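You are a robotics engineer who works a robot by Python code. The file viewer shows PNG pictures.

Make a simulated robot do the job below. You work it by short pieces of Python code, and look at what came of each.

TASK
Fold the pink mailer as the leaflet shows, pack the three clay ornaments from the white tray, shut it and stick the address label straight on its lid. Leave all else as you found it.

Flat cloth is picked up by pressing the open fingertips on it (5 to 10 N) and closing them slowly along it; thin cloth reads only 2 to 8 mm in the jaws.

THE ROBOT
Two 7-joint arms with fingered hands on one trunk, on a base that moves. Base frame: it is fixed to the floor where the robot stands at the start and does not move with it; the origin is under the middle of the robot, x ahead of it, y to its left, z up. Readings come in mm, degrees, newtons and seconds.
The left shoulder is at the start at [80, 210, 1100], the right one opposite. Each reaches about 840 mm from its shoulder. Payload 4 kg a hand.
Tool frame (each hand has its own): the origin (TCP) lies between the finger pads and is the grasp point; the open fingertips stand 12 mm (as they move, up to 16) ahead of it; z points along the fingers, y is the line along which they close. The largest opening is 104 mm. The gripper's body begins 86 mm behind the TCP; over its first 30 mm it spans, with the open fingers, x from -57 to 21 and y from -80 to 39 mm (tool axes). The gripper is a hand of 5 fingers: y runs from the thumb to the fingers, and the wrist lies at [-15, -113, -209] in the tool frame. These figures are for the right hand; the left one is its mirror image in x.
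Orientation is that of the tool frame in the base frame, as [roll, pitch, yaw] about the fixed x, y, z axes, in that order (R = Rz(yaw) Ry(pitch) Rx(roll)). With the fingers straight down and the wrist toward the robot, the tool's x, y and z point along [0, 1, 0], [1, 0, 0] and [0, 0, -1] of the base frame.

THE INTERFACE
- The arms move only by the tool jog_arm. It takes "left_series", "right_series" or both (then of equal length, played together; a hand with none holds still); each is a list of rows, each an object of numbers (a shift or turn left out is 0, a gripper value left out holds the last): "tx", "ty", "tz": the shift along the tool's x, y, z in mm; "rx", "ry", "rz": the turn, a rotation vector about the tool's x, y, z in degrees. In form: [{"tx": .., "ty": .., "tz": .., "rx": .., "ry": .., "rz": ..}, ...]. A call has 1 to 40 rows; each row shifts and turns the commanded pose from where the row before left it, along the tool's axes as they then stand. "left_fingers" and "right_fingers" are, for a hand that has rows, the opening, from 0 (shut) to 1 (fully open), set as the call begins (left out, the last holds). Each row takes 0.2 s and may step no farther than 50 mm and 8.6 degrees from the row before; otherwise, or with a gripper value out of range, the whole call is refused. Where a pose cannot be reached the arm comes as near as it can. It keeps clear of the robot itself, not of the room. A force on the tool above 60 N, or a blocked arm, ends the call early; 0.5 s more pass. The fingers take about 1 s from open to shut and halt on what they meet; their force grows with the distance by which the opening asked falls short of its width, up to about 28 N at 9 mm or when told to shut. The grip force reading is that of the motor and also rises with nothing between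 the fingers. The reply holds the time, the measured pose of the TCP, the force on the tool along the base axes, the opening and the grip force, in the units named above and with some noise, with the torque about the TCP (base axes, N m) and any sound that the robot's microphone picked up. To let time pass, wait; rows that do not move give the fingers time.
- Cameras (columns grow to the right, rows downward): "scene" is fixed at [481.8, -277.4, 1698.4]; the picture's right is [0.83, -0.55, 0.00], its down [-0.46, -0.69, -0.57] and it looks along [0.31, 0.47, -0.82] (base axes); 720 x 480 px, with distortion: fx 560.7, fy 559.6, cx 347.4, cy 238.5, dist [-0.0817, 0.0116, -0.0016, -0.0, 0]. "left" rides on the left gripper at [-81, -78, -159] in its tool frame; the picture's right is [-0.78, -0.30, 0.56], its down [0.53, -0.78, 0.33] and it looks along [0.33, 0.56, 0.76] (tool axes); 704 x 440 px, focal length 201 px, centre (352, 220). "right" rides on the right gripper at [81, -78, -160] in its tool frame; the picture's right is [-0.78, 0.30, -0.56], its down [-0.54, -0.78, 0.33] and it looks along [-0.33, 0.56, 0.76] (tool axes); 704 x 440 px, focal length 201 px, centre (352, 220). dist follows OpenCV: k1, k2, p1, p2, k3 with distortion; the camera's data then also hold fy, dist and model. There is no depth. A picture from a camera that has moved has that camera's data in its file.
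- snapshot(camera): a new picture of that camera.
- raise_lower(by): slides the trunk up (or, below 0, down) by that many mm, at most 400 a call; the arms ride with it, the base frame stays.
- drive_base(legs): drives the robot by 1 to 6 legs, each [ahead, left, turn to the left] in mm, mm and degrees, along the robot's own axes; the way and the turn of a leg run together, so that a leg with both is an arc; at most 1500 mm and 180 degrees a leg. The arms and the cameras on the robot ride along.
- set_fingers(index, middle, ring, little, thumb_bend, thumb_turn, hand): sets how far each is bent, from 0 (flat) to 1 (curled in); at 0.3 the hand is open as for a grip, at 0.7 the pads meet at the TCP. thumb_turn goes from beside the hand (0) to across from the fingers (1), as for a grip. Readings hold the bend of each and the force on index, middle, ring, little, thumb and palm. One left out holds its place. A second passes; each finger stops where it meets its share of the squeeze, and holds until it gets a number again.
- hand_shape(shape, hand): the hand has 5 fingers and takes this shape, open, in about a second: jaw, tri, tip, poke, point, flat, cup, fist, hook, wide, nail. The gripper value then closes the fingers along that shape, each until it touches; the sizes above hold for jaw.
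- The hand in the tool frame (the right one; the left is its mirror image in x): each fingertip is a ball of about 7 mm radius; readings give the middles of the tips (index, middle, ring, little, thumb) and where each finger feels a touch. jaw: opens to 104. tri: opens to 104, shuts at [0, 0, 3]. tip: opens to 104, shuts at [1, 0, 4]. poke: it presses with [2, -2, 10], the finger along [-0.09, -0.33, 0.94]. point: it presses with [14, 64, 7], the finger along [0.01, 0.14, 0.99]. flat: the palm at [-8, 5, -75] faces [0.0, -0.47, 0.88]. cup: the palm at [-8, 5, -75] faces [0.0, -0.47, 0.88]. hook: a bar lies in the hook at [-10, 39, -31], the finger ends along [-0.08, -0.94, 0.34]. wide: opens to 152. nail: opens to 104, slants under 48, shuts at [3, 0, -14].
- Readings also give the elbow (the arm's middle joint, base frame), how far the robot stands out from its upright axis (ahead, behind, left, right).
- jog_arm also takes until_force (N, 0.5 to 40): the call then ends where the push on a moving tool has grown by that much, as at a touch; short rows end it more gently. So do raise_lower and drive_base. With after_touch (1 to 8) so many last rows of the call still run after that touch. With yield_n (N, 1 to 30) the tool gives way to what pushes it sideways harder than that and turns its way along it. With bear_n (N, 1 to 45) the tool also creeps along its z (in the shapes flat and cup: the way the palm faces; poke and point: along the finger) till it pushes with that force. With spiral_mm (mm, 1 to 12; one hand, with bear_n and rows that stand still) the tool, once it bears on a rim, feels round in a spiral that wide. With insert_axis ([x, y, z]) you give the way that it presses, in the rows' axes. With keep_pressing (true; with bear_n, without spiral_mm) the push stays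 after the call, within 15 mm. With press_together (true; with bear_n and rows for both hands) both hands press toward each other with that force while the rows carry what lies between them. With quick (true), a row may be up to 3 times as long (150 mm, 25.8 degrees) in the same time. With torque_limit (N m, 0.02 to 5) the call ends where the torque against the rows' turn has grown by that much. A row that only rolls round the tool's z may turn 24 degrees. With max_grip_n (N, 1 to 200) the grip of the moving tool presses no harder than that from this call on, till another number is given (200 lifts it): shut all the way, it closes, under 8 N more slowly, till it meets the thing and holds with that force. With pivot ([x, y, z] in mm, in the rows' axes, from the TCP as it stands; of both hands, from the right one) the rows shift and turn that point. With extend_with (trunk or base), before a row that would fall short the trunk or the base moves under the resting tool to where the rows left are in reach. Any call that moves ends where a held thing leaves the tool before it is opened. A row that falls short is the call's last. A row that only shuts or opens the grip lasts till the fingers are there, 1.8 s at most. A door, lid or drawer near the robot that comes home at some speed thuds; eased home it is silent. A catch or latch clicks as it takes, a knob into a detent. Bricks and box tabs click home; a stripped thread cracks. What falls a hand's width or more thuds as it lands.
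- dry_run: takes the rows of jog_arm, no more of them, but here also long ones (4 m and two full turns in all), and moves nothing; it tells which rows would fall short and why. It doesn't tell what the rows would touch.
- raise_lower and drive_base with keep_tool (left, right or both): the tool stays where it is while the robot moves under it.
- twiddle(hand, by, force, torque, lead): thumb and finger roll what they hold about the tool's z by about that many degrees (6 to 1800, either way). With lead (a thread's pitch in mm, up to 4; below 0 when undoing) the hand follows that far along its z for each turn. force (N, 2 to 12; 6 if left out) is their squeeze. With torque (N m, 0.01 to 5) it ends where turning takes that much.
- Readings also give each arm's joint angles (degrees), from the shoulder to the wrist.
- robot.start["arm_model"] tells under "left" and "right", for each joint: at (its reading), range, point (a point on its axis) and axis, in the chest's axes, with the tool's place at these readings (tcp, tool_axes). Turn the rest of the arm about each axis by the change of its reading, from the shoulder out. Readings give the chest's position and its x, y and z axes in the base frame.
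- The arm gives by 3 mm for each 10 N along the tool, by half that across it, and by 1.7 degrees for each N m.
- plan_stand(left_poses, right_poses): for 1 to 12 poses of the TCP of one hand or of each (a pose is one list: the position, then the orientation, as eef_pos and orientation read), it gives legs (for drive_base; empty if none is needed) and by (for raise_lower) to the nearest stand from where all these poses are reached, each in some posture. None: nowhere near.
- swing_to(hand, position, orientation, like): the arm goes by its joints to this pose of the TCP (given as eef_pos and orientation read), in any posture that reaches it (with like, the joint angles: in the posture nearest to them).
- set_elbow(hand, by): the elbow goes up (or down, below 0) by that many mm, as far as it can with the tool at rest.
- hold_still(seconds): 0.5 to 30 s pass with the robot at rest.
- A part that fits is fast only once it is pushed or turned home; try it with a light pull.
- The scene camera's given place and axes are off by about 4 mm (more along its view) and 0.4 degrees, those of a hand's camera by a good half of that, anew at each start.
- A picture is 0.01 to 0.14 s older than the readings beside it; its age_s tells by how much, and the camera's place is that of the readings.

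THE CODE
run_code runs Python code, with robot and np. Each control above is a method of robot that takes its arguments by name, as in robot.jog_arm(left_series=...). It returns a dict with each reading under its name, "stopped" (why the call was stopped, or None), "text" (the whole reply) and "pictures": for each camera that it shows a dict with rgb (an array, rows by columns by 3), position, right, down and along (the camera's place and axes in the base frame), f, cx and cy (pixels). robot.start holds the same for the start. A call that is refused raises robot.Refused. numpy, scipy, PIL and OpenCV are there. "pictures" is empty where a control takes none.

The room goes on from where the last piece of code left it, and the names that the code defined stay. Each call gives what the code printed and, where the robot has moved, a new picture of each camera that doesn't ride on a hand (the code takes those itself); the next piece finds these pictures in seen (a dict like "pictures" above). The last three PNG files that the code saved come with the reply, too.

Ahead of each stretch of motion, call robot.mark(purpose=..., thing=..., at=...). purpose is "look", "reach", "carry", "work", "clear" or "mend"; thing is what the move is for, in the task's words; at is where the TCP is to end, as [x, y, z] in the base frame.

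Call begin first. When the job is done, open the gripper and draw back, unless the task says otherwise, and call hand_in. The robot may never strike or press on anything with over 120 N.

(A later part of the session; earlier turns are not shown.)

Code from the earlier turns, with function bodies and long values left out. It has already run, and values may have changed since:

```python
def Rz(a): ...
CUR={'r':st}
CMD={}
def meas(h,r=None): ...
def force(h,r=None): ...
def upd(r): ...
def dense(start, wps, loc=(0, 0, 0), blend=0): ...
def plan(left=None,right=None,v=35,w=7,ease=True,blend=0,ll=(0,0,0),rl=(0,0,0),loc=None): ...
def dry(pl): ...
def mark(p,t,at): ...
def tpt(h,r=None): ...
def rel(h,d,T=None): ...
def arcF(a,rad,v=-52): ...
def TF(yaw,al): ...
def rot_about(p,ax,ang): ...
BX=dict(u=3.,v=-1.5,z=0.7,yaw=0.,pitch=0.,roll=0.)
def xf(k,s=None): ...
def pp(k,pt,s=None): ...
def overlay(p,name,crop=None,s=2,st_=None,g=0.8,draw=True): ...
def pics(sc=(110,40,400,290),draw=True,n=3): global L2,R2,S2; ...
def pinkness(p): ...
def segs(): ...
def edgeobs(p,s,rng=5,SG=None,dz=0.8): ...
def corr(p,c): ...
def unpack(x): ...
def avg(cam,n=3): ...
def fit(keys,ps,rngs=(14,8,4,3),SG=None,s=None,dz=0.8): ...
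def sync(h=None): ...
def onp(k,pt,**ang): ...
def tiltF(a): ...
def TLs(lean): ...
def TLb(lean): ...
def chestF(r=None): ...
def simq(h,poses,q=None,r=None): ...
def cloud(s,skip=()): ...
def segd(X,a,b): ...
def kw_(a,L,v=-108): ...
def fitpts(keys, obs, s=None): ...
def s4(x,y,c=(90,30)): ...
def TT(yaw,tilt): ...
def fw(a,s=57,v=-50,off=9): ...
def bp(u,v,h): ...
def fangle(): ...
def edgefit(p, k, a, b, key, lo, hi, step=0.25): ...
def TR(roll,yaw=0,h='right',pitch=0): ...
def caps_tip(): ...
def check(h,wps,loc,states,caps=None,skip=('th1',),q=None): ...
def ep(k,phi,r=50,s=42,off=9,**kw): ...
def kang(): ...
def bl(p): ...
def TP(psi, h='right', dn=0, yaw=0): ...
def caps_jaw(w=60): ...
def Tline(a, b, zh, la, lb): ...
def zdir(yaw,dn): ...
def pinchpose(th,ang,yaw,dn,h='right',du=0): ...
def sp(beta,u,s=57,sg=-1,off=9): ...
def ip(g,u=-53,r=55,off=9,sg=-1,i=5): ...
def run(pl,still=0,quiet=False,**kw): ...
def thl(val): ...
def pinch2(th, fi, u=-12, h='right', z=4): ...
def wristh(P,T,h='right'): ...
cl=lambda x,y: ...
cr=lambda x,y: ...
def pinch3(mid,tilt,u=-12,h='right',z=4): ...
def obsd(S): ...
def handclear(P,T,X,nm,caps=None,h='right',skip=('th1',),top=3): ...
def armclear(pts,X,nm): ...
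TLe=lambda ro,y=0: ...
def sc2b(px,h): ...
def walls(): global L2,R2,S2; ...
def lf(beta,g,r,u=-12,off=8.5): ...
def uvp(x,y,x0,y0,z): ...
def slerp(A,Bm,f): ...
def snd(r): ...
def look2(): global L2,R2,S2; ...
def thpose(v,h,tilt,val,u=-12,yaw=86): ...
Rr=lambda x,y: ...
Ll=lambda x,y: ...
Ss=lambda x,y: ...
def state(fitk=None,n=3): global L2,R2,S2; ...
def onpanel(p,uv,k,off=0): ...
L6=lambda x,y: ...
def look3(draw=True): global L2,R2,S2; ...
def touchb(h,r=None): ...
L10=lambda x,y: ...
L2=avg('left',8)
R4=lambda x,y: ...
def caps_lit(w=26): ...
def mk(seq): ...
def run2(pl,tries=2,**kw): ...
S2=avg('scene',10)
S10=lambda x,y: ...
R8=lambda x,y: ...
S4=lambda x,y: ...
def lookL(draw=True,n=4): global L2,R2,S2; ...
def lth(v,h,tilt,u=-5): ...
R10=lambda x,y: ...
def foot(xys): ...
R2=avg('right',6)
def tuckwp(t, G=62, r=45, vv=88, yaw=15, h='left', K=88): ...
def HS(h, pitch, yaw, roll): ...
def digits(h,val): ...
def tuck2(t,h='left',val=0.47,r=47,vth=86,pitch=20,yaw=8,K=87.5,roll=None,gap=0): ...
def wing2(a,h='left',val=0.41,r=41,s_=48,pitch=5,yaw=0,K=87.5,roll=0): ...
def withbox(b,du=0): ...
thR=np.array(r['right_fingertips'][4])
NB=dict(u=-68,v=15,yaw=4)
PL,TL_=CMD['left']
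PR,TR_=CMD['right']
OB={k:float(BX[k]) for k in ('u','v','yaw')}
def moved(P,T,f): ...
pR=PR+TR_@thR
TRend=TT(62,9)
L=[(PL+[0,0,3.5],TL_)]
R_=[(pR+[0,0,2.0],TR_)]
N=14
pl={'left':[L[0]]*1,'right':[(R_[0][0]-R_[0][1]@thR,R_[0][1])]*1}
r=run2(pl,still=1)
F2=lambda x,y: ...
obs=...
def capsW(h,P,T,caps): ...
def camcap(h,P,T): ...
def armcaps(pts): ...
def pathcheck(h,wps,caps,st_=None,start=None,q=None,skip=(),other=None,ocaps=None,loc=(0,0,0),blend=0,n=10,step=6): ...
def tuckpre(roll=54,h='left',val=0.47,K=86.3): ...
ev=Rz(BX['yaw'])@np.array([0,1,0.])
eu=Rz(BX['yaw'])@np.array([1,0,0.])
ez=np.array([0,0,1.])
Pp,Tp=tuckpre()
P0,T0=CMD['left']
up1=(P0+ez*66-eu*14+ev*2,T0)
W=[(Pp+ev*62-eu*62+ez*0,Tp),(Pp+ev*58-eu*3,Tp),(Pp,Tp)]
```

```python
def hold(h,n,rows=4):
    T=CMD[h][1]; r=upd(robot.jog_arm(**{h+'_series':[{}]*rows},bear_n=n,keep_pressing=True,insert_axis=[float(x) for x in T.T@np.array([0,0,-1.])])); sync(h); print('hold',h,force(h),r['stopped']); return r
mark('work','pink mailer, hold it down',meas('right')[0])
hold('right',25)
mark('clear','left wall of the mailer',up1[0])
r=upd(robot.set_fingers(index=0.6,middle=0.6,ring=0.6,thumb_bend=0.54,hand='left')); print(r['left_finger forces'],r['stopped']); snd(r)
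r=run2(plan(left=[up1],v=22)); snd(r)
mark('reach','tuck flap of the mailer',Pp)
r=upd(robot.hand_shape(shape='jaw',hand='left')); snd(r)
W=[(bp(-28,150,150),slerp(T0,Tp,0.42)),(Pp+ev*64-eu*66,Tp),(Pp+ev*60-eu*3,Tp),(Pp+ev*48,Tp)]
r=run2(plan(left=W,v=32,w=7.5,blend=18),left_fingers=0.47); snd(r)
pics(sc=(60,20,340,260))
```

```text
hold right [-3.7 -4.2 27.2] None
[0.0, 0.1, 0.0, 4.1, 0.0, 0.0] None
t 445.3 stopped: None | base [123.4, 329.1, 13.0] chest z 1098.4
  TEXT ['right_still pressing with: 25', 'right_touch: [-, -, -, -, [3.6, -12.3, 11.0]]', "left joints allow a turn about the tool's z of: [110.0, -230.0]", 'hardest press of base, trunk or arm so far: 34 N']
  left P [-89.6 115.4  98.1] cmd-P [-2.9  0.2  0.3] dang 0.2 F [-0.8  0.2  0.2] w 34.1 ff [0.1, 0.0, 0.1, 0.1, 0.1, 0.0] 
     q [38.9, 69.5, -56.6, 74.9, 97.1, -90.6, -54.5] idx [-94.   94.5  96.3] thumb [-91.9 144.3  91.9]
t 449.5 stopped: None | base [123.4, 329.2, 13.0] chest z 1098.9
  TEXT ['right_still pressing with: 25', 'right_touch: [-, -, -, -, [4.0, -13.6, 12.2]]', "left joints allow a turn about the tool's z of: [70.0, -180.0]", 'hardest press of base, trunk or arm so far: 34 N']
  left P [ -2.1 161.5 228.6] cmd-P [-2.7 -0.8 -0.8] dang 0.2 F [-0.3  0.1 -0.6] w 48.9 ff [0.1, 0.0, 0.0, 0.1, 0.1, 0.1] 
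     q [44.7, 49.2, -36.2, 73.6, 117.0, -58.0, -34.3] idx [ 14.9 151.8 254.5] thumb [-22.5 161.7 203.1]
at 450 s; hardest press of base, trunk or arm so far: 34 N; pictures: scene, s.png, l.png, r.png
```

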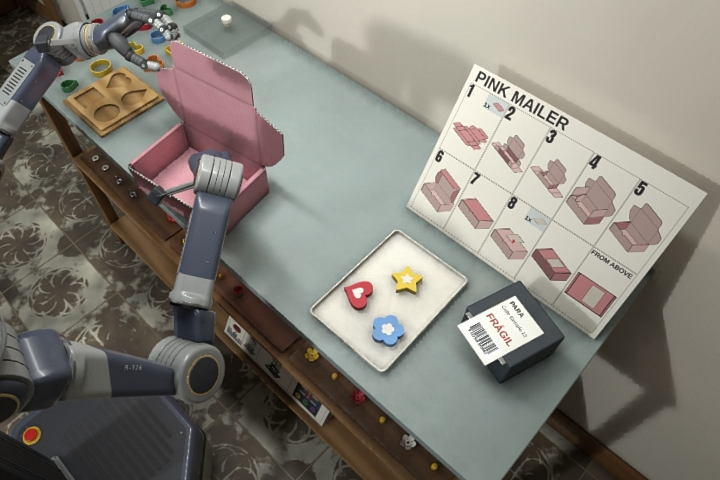

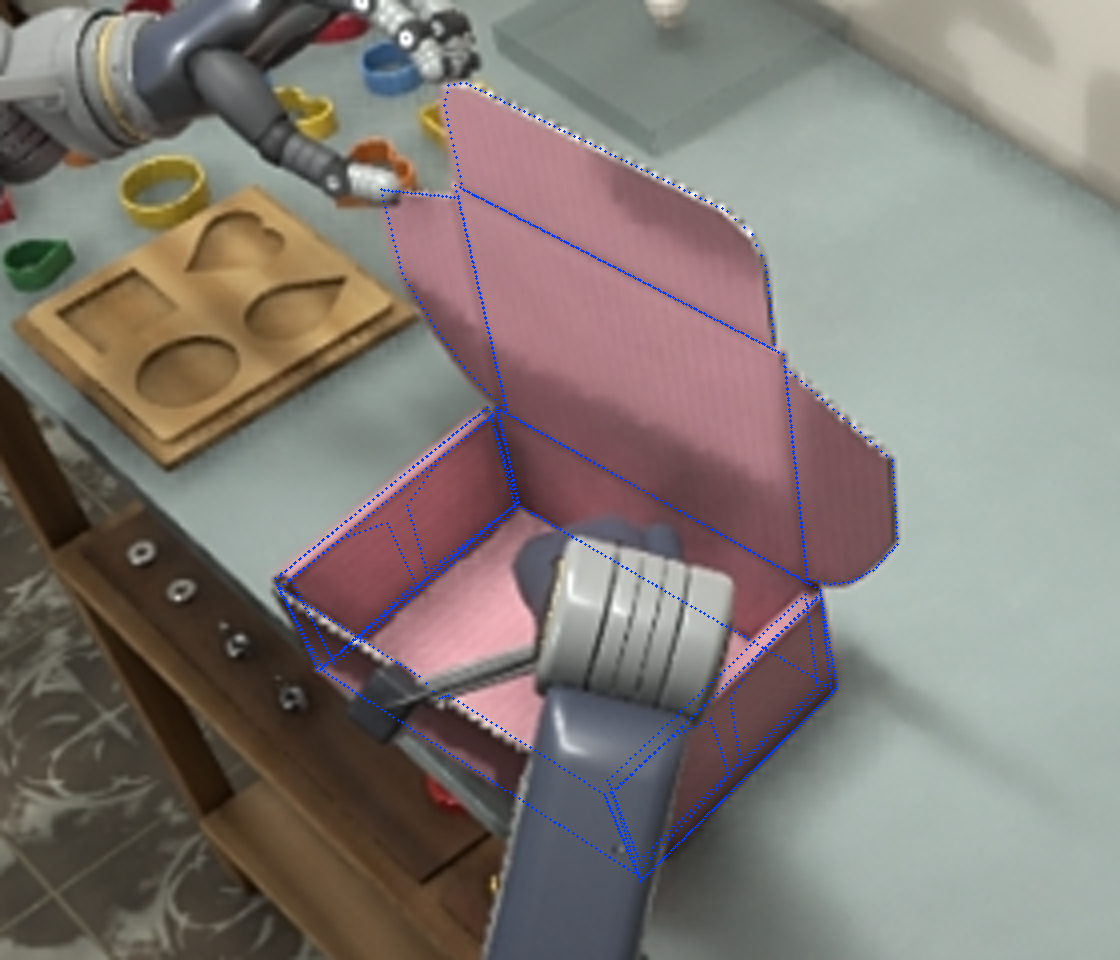

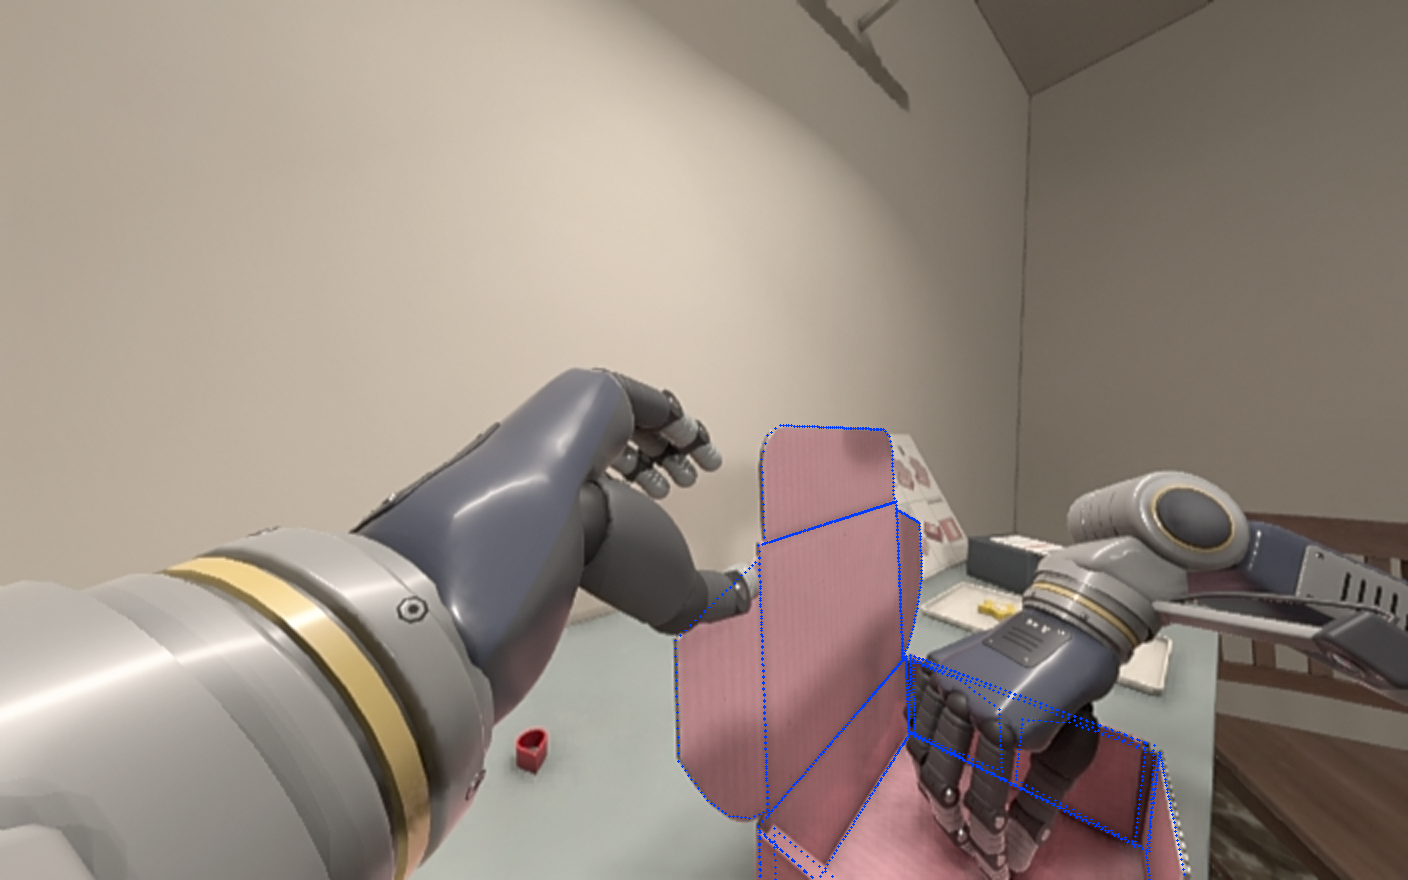

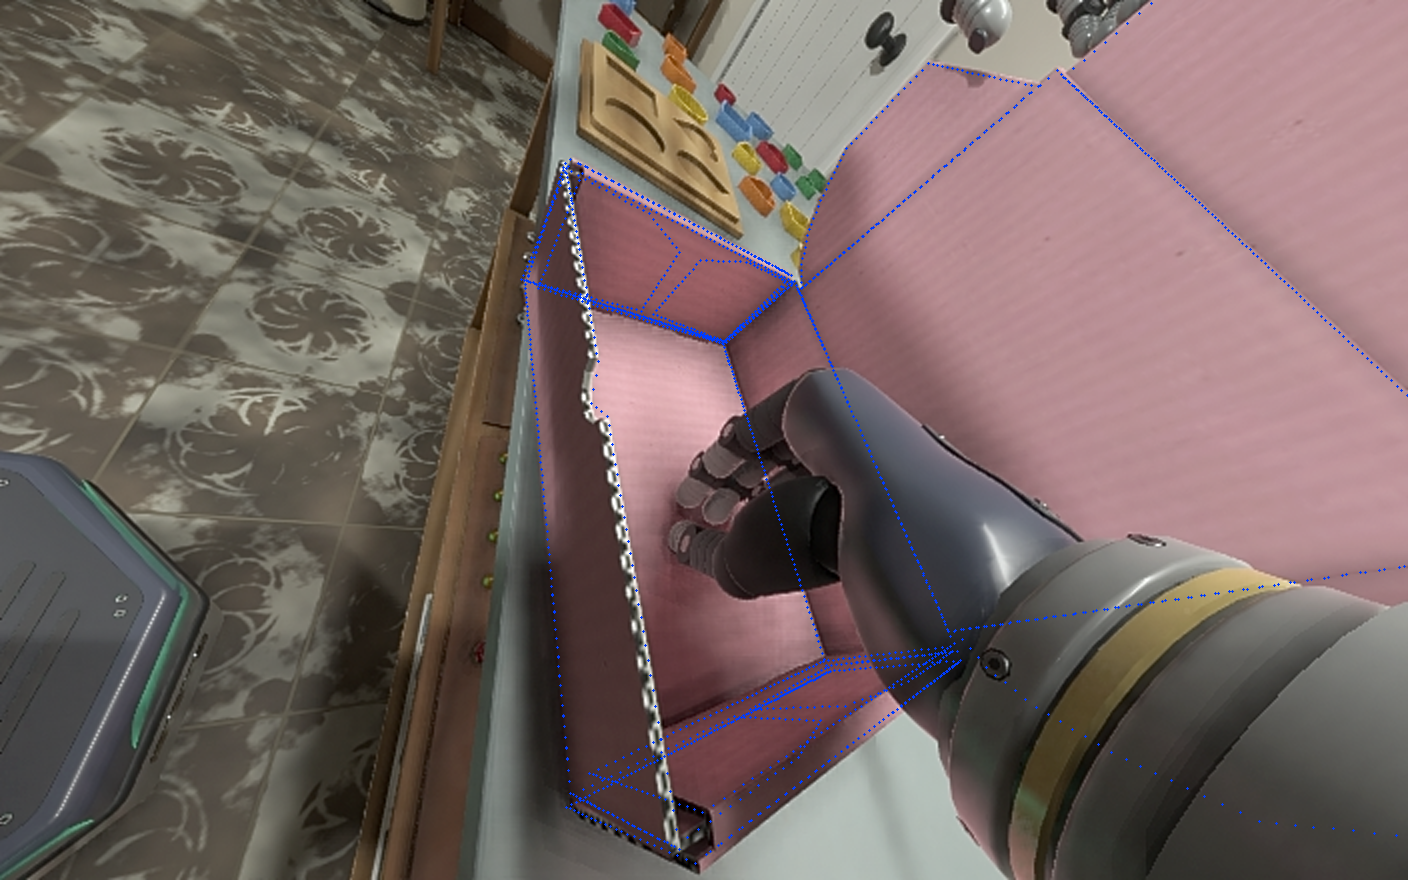

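```python
off=-2.3*eu
W=[(Pp+off,Tp)]
for t,K in ((0,86.5),(8,88),(20,88.5),(35,88.5),(50,88.5),(60,88.5)):
    wp,ro,th=tuck2(t,K=K); W.append((wp[0]+off,wp[1]))
RO60=ro
mark('work','tuck flap of the mailer, fold',W[-1][0])
r=run2(plan(left=W,v=16,w=4.5,blend=5)); snd(r)
print(touchb('left'),force('right'))
BX.update(tuck=55,K=88.5)
pics(sc=(60,20,340,260))
```

```text
t 453.4 stopped: None | base [123.4, 329.1, 13.0] chest z 1099.4
  TEXT ['left_touch: [[-10.3, 29.0, 5.0], -, -, -, [5.7, -36.9, 2.9]]', 'right_still pressing with: 25', 'right_touch: [-, -, -, -, [2.7, -12.7, 11.1]]', "left joints allow a turn about the tool's z of: [70.0, -260.0]", 'hardest press of base, trunk or arm so far: 34 N']
  left P [-29.4 105.1 220.8] cmd-P [-1.3 -0.4 -2. ] dang 0.8 F [-2.5  1.   3.2] w 46.5 ff [5.2, 0.0, 0.0, 0.0, 7.1, 0.1] 
     q [29.3, 57.2, -27.2, 52.6, 128.7, -89.7, -94.3] idx [-42.   87.6 245.1] thumb [-20.4 114.9 194.6]
[array([ 37.8,  65. , 241.2]), None, None, None, array([ 72.7,  91.2, 189.3])] [-0.3 -3.1 25.7]
at 454 s; hardest press of base, trunk or arm so far: 34 N; pictures: scene, s.png, l.png, r.png
```

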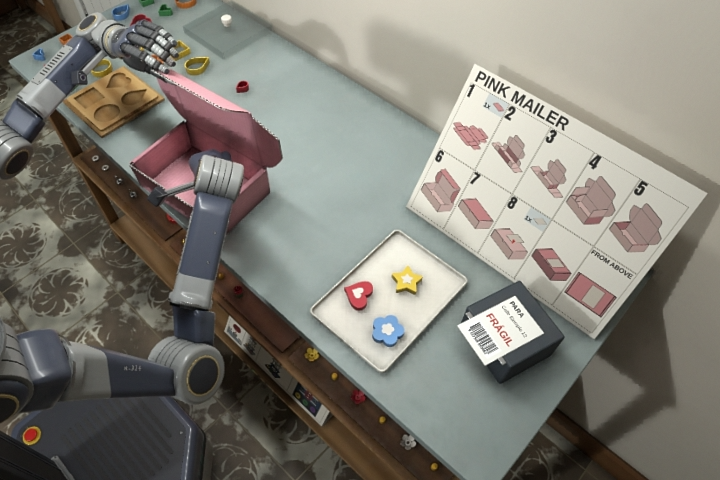

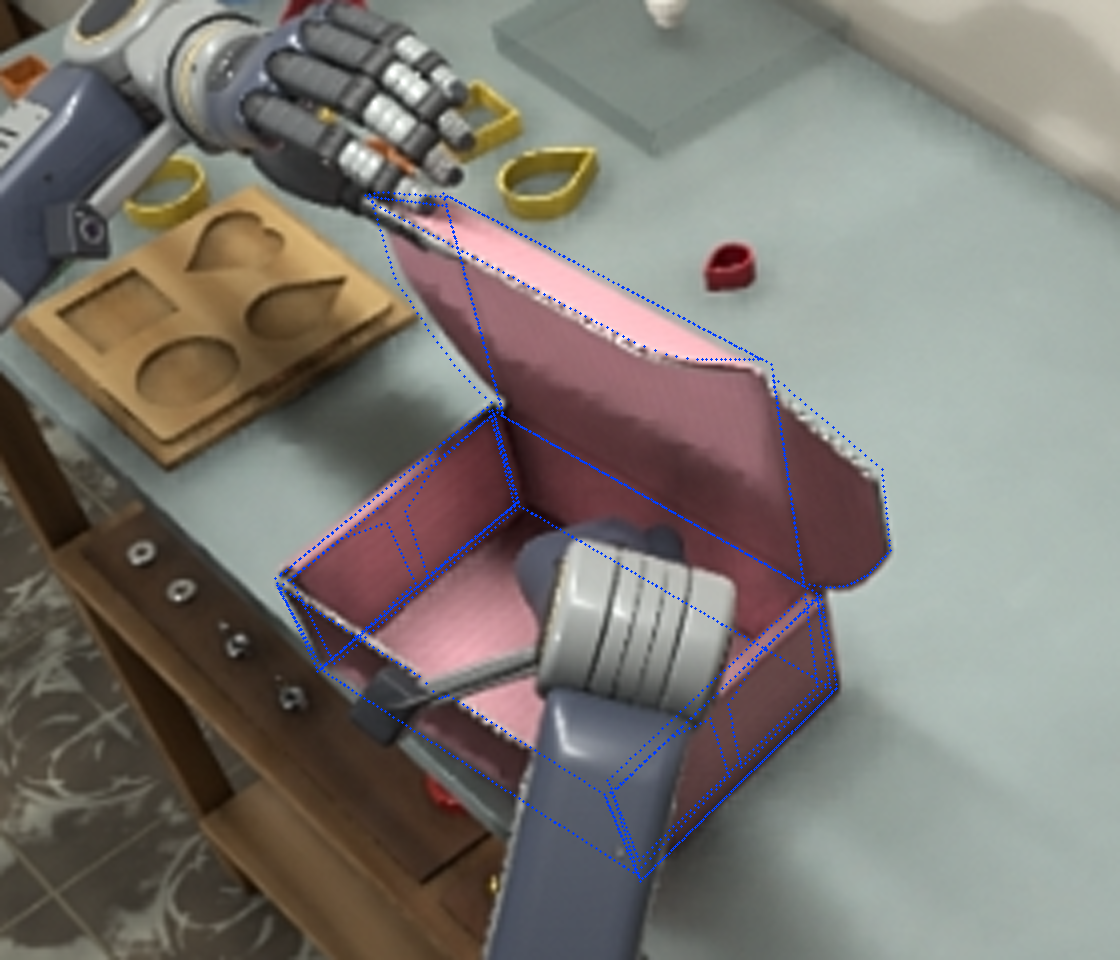

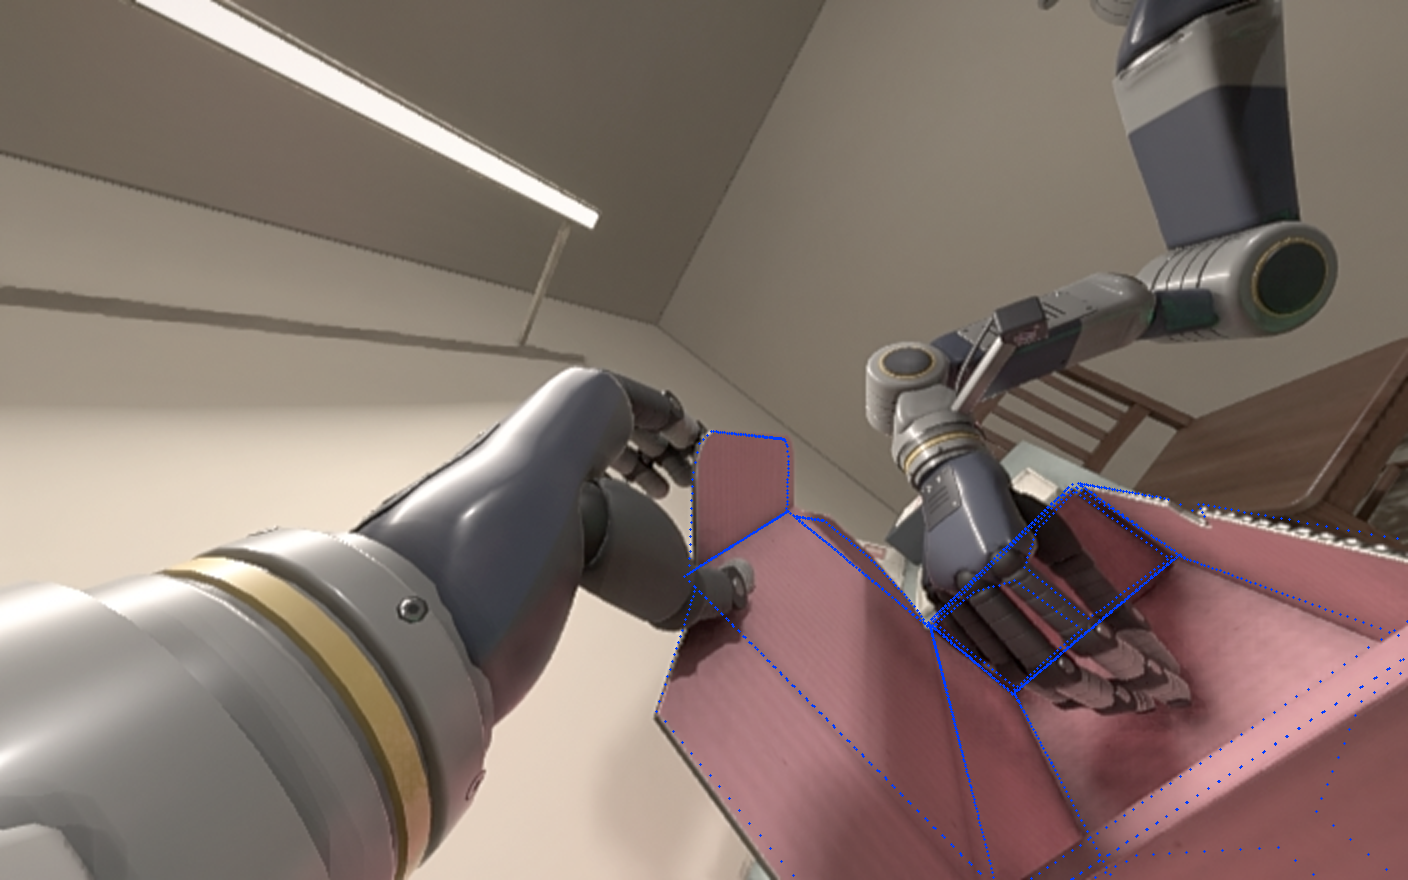

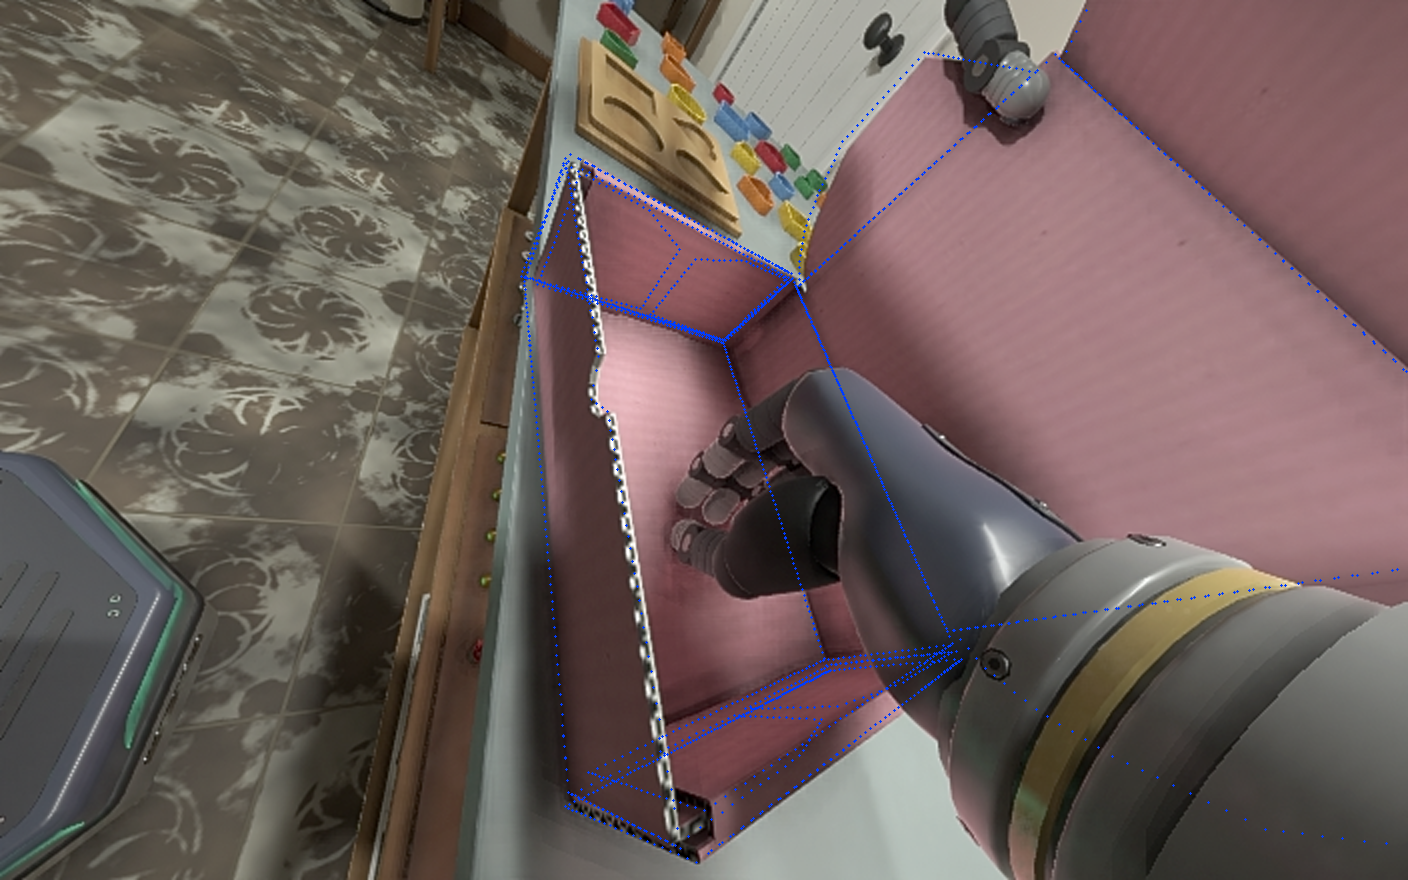

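```python
off=0.5*eu-1.5*ez
W=[]
for t in (70,80,90,100,110,120,128):
    wp,ro,th=tuck2(t,K=88.5,roll=RO60+(t-60)*0.08); W.append((wp[0]+off,wp[1])); print(t,th.round(0),end=' ')
print()
q=check('left',W[2::2],(0,0,0),[dict(tuck=t,K=88.5) for t in (90,110,128)],caps=caps_jaw(32),skip=('ix1',))
mark('work','tuck flap of the mailer, fold',W[-1][0])
r=run2(plan(left=W,v=12,w=4.5,blend=4)); snd(r)
print(touchb('left'),force('right'))
BX.update(tuck=122,K=88.5)
pics(sc=(60,20,340,260))
```

```text
70 [253.  86.  13.] 80 [246.  86.  16.] 90 [238.  86.  17.] 100 [230.  86.  18.] 110 [222.  86.  16.] 120 [215.  86.  13.] 128 [209.  86.  10.] 
[-38. 104. 196.] [  29.   55.  -28.   51.  128.  -93. -100.] e0 | th3-wL 5 mi1-tuck 7 th2-wL 9 | wr-wL 38, fore-mould 74
[-38. 104. 180.] [  29.   55.  -28.   49.  128.  -95. -103.] e0 | mi1-tuck 2 th3-wL 4 ri1-tuck 5 | wr-wL 37, fore-mould 64
[-33. 104. 166.] [  28.   56.  -28.   45.  127.  -97. -107.] e0 | ri1-tuck -3 mi1-tuck -2 th3-wL -2 | wr-wL 36, wh-mould 53
t 455.2 stopped: None | base [123.4, 329.2, 13.0] chest z 1099.4
  TEXT ['left_touch: [[-6.4, 27.3, 6.4], [11.0, 29.2, 6.3], [28.0, 28.7, 1.9], -, -]', 'right_still pressing with: 25', 'right_touch: [-, -, -, -, [2.8, -13.3, 10.6]]', "left joints allow a turn about the tool's z of: [60.0, -270.0]", 'hardest press of base, trunk or arm so far: 34 N']
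  left P [-32.4 105.9 169.4] cmd-P [-0.8 -1.5 -3.4] dang 0.8 F [-0.6  1.3  6. ] w 48.8 ff [1.6, 2.6, 1.5, 0.1, 0.0, 0.1] 
     q [27.6, 55.5, -26.6, 45.5, 127.0, -97.1, -106.9] idx [-48.2  88.9 193.9] thumb [-20.6 115.9 142.6]
[array([ 36.6,  66.1, 187.4]), array([ 51.5,  65. , 196.6]), array([ 66.5,  68.9, 205. ]), None, None] [-1.1 -1.9 25. ]
at 455 s; hardest press of base, trunk or arm so far: 34 N; pictures: scene, s.png, l.png, r.png
```

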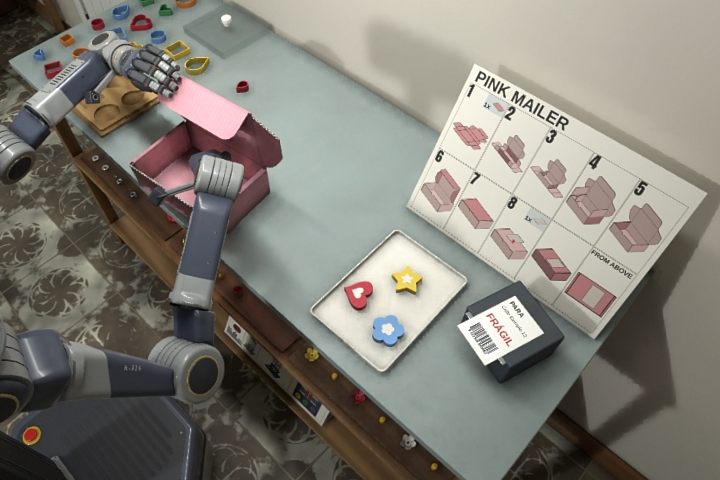

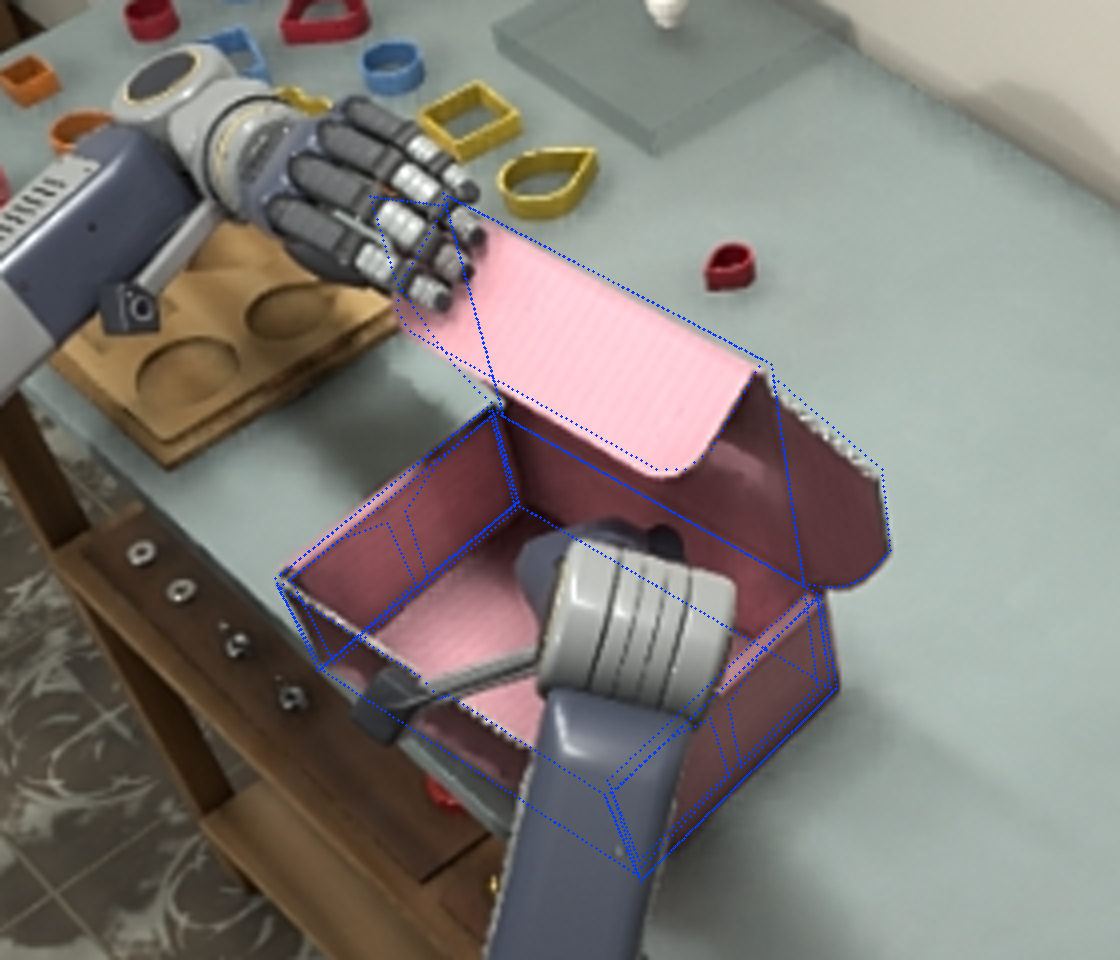

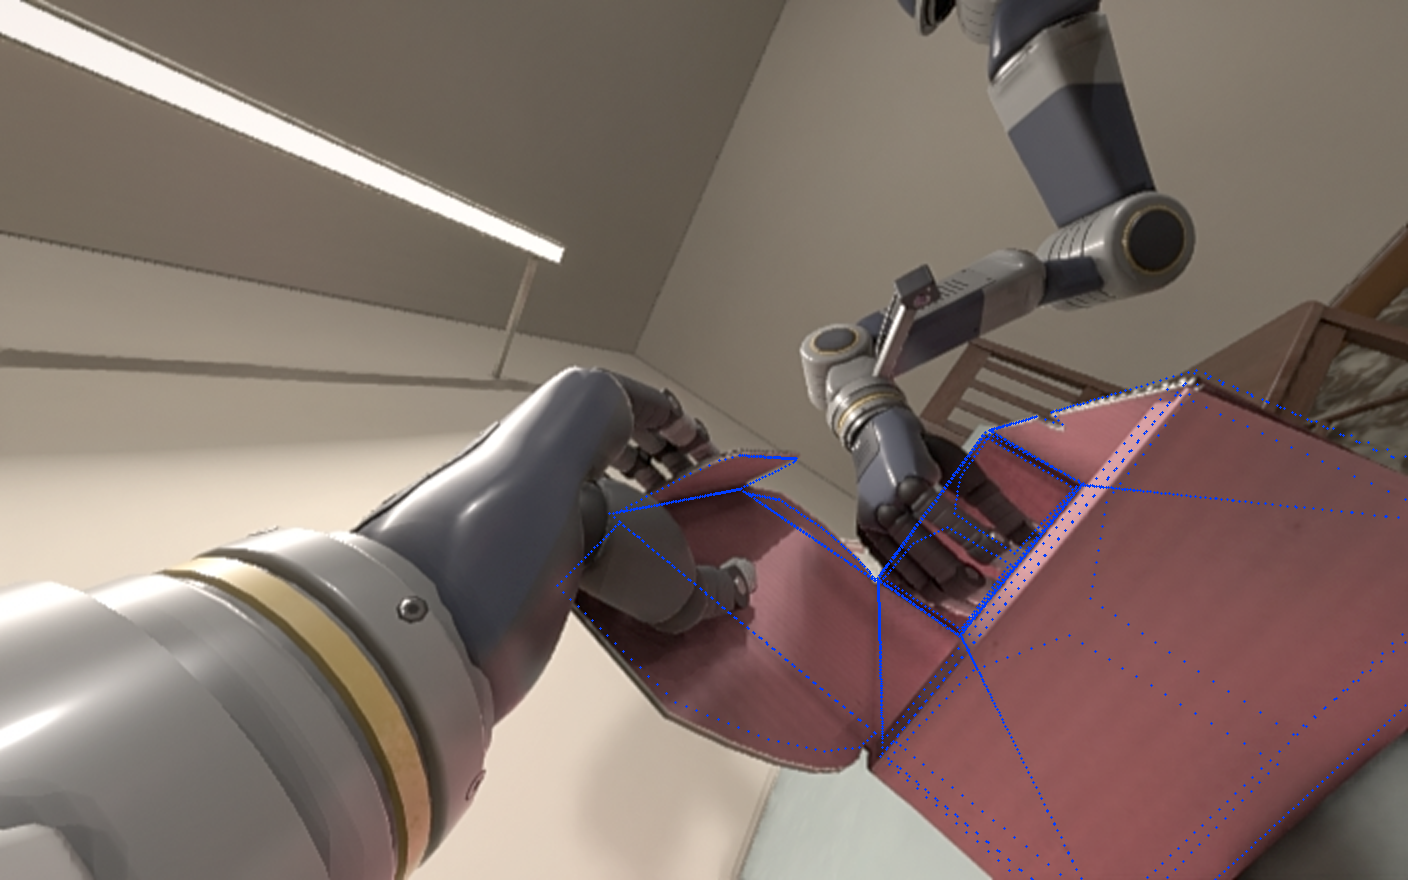

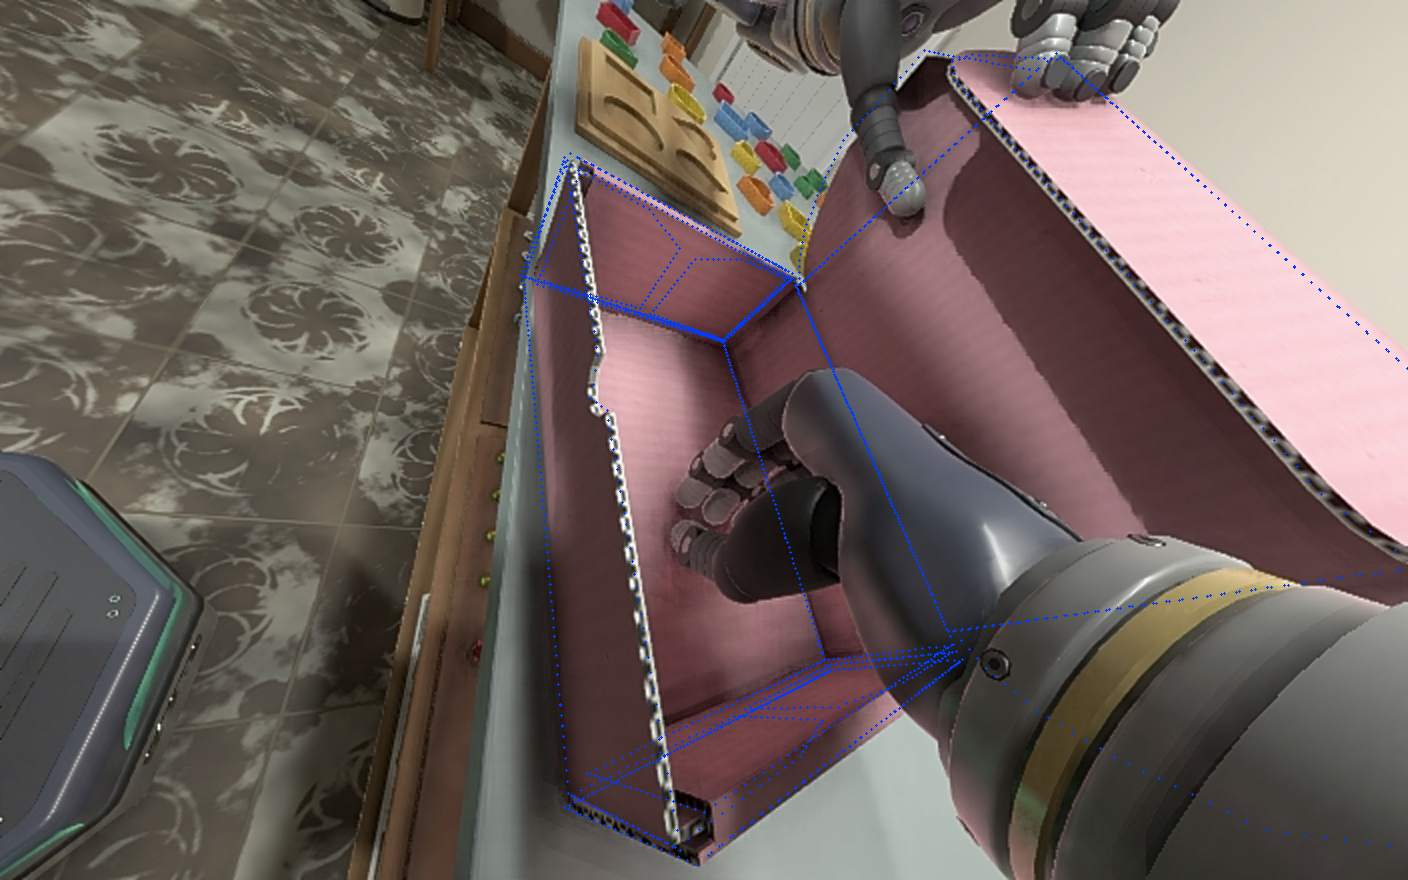

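```python
obs=[(S2,uvp(283,577,60,20,4),'F',[(-140.5,110)]),(R2,F2(573,160),'F',[(-140.5,110)]),(R2,F2(675,840),'F',[(-140.5,-110)]),(R2,F2(601,352),'F',[(-140.5,10)]),(R2,F2(609,414),'F',[(-140.5,-10)]),(L2,F2(1200,376),'F',[(-140.5,-110)]),(L2,F2(667,716),'wL',[(202,162)]),(R2,F2(926,58),'wL',[(252,162)]),(S2,uvp(879,476,60,20,4),'wR',[(252,-162)]),(S2,uvp(839,690,60,20,4),'floor',[(72.5,-114)])]
fitpts(['u','v','yaw','F','K'],obs)
def axes():
    global eu,ev; ev=Rz(BX['yaw'])@np.array([0,1,0.]); eu=Rz(BX['yaw'])@np.array([1,0,0.])
axes()
w0=wing2(0,K=87)
a=tuck2(98,K=88.5,roll=112)[0]; b=tuck2(72,K=88.5,roll=104)[0]
W=[(a[0]+ev*8-eu*3,a[1]),(b[0]+ev*42-eu*5,b[1]),(bp(62,190,185),HS('left',14,4,55)),(w0[0]+ev*46+eu*4+ez*8,HS('left',6,0,8)),(w0[0]+ev*34+eu*14,w0[1]),(w0[0]+eu*7,w0[1])]
q=pathcheck('left',W,caps_jaw(30),st_=dict(tuck=70,K=87),blend=10,n=20,skip=())
Wleave=W
As=[0,15,30,45,60,75,90,105,120,135]
q=check('left',[wing2(a,K=88) for a in As[::3]],(0,0,0),[dict(wL=a,tuck=70,K=88) for a in As[::3]],caps=caps_jaw(29),q=q)
```

```text
fitpts {'u': -48.3, 'v': 19.7, 'yaw': 4.9, 'F': 65.1, 'K': 98.8} res [  0.4   1.6  -0.3   6.1 -21.9  -3.4  -6.1   2.2  -7.8  -2.8 -97.5  25.4   0.6   4.3   0.1   2.   -3.7   5.9   7.5  -4.5]
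[-26. 107. 175.] [  27.   58.  -27.   41.  127.  -98. -106.] e0 ri2-tuck -7
[-15. 115. 192.] [  26.   62.  -26.   36.  129.  -99. -103.] e0 mi1-tuck -6
[-15. 125. 198.] [  27.   62.  -26.   37.  129.  -98. -100.] e0 mi1-tuck -5
[-16. 145. 207.] [ 29.  61. -26.  39. 130. -97. -93.] e0 ix1-tuck 4
[-14. 157. 205.] [ 31.  60. -25.  40. 130. -94. -87.] e0 ix1-tuck 12
[-12. 169. 201.] [ 33.  58. -26.  42. 131. -91. -80.] e0 ix1-tuck 23
[ -8. 189. 194.] [ 36.  55. -27.  45. 130. -85. -67.] e0 ri1-wL 22
[ -6. 200. 190.] [ 38.  53. -27.  47. 129. -82. -60.] e0 mi1-wL 20
[ -4. 209. 187.] [ 40.  52. -28.  49. 128. -79. -54.] e0 mi1-wL 19
[  5. 216. 177.] [ 41.  52. -30.  49. 127. -76. -45.] e0 ix1-wL 19
[  9. 216. 172.] [ 41.  52. -31.  49. 126. -74. -42.] e0 ix1-wL 17
[ 17. 218. 165.] [ 41.  52. -32.  48. 125. -72. -37.] e0 ix1-wL 20
[ 29. 220. 152.] [ 42.  52. -34.  47. 124. -69. -28.] e0 th1-wL 20
[ 36. 221. 145.] [ 42.  53. -35.  46. 123. -68. -23.] e0 th1-wL 18
[ 41. 222. 140.] [ 42.  53. -36.  45. 122. -67. -19.] e0 th1-wL 18
[ 45. 223. 135.] [ 42.  54. -37.  45. 122. -66. -16.] e0 th1-wL 19
[ 58. 221. 123.] [ 41.  55. -40.  43. 120. -64.  -6.] e0 th1-wL 21
[ 64. 211. 118.] [ 40.  56. -42.  43. 118. -62.  -0.] e0 th1-wL 19
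[ 63. 195. 118.] [ 40.  54. -43.  47. 117. -59.   2.] e0 th1-wL 11
[ 61. 179. 118.] [ 40.  53. -43.  50. 116. -57.   4.] e0 th2-wL 4
[ 52. 178. 118.] [ 42.  51. -44.  53. 115. -57.   5.] e0 | th2-wL 0 th3-wL 20 b2-mould 39 | wh-mould 26, wr-mould 36
[ 21. 170. 119.] [ 47.  46. -47.  64. 111. -55.  10.] e0 | th2-wL 12 th3-wL 33 ix1-wL 40 | wh-mould 27, wr-mould 37
[  5. 142. 120.] [ 49.  43. -49.  71. 108. -52.  14.] e0 | ix1-wL 10 mi1-wL 11 ri1-wL 15 | wh-mould 28, wr-mould 38
[ 13. 111. 120.] [ 45.  43. -50.  72. 106. -47.  16.] e0 | ix1-lid 14 mi1-lid 15 ri1-lid 16 | wh-mould 28, fore-mould 39
at 455 s; hardest press of base, trunk or arm so far: 34 N; pictures: none, as the robot has not moved
```

```python
BX.update(u=-73.1,v=17.7,yaw=8.2,F=86.9,K=88.5)
obs[5]=(L2,F2(1200,376),'F',[(-140.5,110)])
fitpts(['u','v','yaw','F','K','lid'],obs); axes()
def toWing():
    w0=wing2(0,K=87)
    a=tuck2(98,K=88.5,roll=112)[0]; b=tuck2(72,K=88.5,roll=104)[0]
    return [(a[0]+ev*8-eu*3,a[1]),(b[0]+ev*42-eu*5,b[1]),(bp(62,190,185),HS('left',14,4,55)),(w0[0]+ev*46+eu*4+ez*8,HS('left',6,0,8)),(w0[0]+ev*34+eu*16,w0[1]),(w0[0]+ev*12+eu*12,w0[1])]
lid0=BX['lid']; BX['lid']=0
W=toWing()
q=pathcheck('left',W,caps_jaw(30),st_=dict(tuck=70,K=87),blend=10,n=12,skip=())
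```

```text
fitpts {'u': -68.4, 'v': 18.7, 'yaw': 7.4, 'F': 83.7, 'K': 86.4, 'lid': 5.7} res [-1.   1.2 -1.3 -0.5  0.2  0.8 -0.4  0.4 -0.2 -3.4 -2.2  0.9 -0.2  0.2  0.6 -1.3  0.3 -0.7  0.9 -0.9]
[-35. 106. 172.] [  28.   55.  -27.   46.  127.  -97. -105.] e0 ri2-tuck -8
[-41. 125. 198.] [ 31.  55. -26.  51. 128. -93. -95.] e0 mi1-tuck -5
[-42. 149. 207.] [ 34.  54. -26.  53. 129. -91. -87.] e0 ix1-tuck 6
[-39. 166. 202.] [ 37.  51. -26.  55. 129. -87. -77.] e0 ix1-tuck 20
[-34. 198. 191.] [ 43.  47. -28.  59. 127. -79. -58.] e0 mi1-wL 21
[-32. 209. 187.] [ 45.  46. -29.  61. 126. -76. -50.] e0 mi1-wL 19
[-19. 218. 172.] [ 47.  45. -31.  61. 123. -71. -38.] e0 ix1-wL 17
[-15. 219. 167.] [ 47.  45. -32.  61. 122. -70. -34.] e0 ix1-wL 18
[  9. 224. 142.] [ 48.  46. -37.  58. 118. -64. -16.] e0 th1-wL 18
[ 11. 225. 140.] [ 48.  47. -37.  58. 118. -64. -14.] e0 th1-wL 18
[ 24. 227. 128.] [ 48.  48. -40.  56. 116. -62.  -4.] e0 th1-wL 21
[ 37. 195. 118.] [ 46.  48. -44.  59. 112. -56.   8.] e0 th1-wL 12
at 455 s; hardest press of base, trunk or arm so far: 34 N; pictures: none, as the robot has not moved
```

```python
mark('reach','left wing of the lid',W[-1][0])
r=run2(plan(left=W,v=26,w=7.5,blend=10),left_fingers=0.41); snd(r)
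print(touchb('left'),force('right'))
BX.update(tuck=72,lid=3)
pics(sc=(60,20,340,260))
```

```text
t 459.3 stopped: None | base [123.4, 329.2, 13.0] chest z 1098.5
  TEXT ['right_still pressing with: 25', 'right_touch: [-, -, -, -, [4.2, -12.9, 11.0]]', "left joints allow a turn about the tool's z of: [60.0, -100.0]", 'hardest press of base, trunk or arm so far: 34 N']
  left P [ 39.4 194.1 117.8] cmd-P [-2.1  0.8  0. ] dang 0.3 F [ 0.2 -0.1 -0.5] w 42.1 ff [0.0, 0.1, 0.1, 0.0, 0.0, 0.0] 
     q [46.5, 48.7, -45.2, 59.8, 112.0, -55.2, 9.0] idx [ 67.9 193.3 122.9] thumb [ 10.9 188.  117.6]
Traceback (most recent call last):
  File "code230", line 4, in <module>
    print(touchb('left'),force('right'))
          ~~~~~~^^^^^^^^
  File "code181", line 5, in touchb
    r=r or CUR['r']; P,T=meas(h,r); return [None if t is None else bl(P+T@np.array(t)).round(1) for t in r[h+'_touch']]
                                                                                                         ~^^^^^^^^^^^^
KeyError: 'left_touch'
at 459 s; hardest press of base, trunk or arm so far: 34 N; pictures: scene
```

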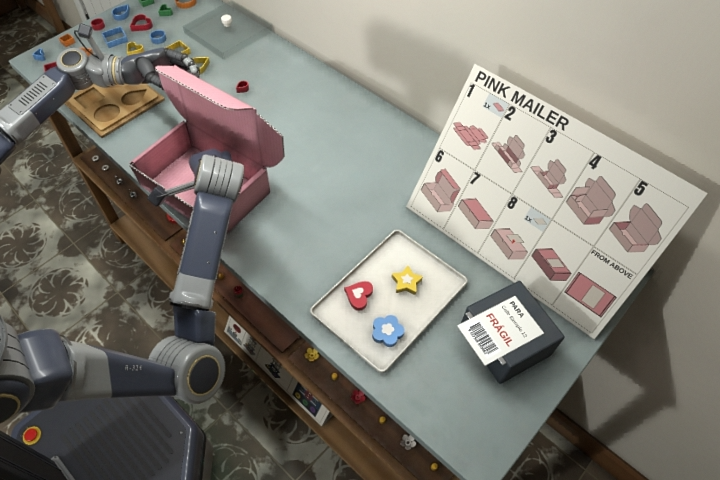

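```python
def touchb(h,r=None):
    r=r or CUR['r']; P,T=meas(h,r); return [None if t is None else bl(P+T@np.array(t)).round(1) for t in r.get(h+'_touch',[])]
BX.update(tuck=70,lid=0)
pics(sc=(60,20,340,260))
```

```text
at 459 s; hardest press of base, trunk or arm so far: 34 N; pictures: s.png, l.png, r.png
```

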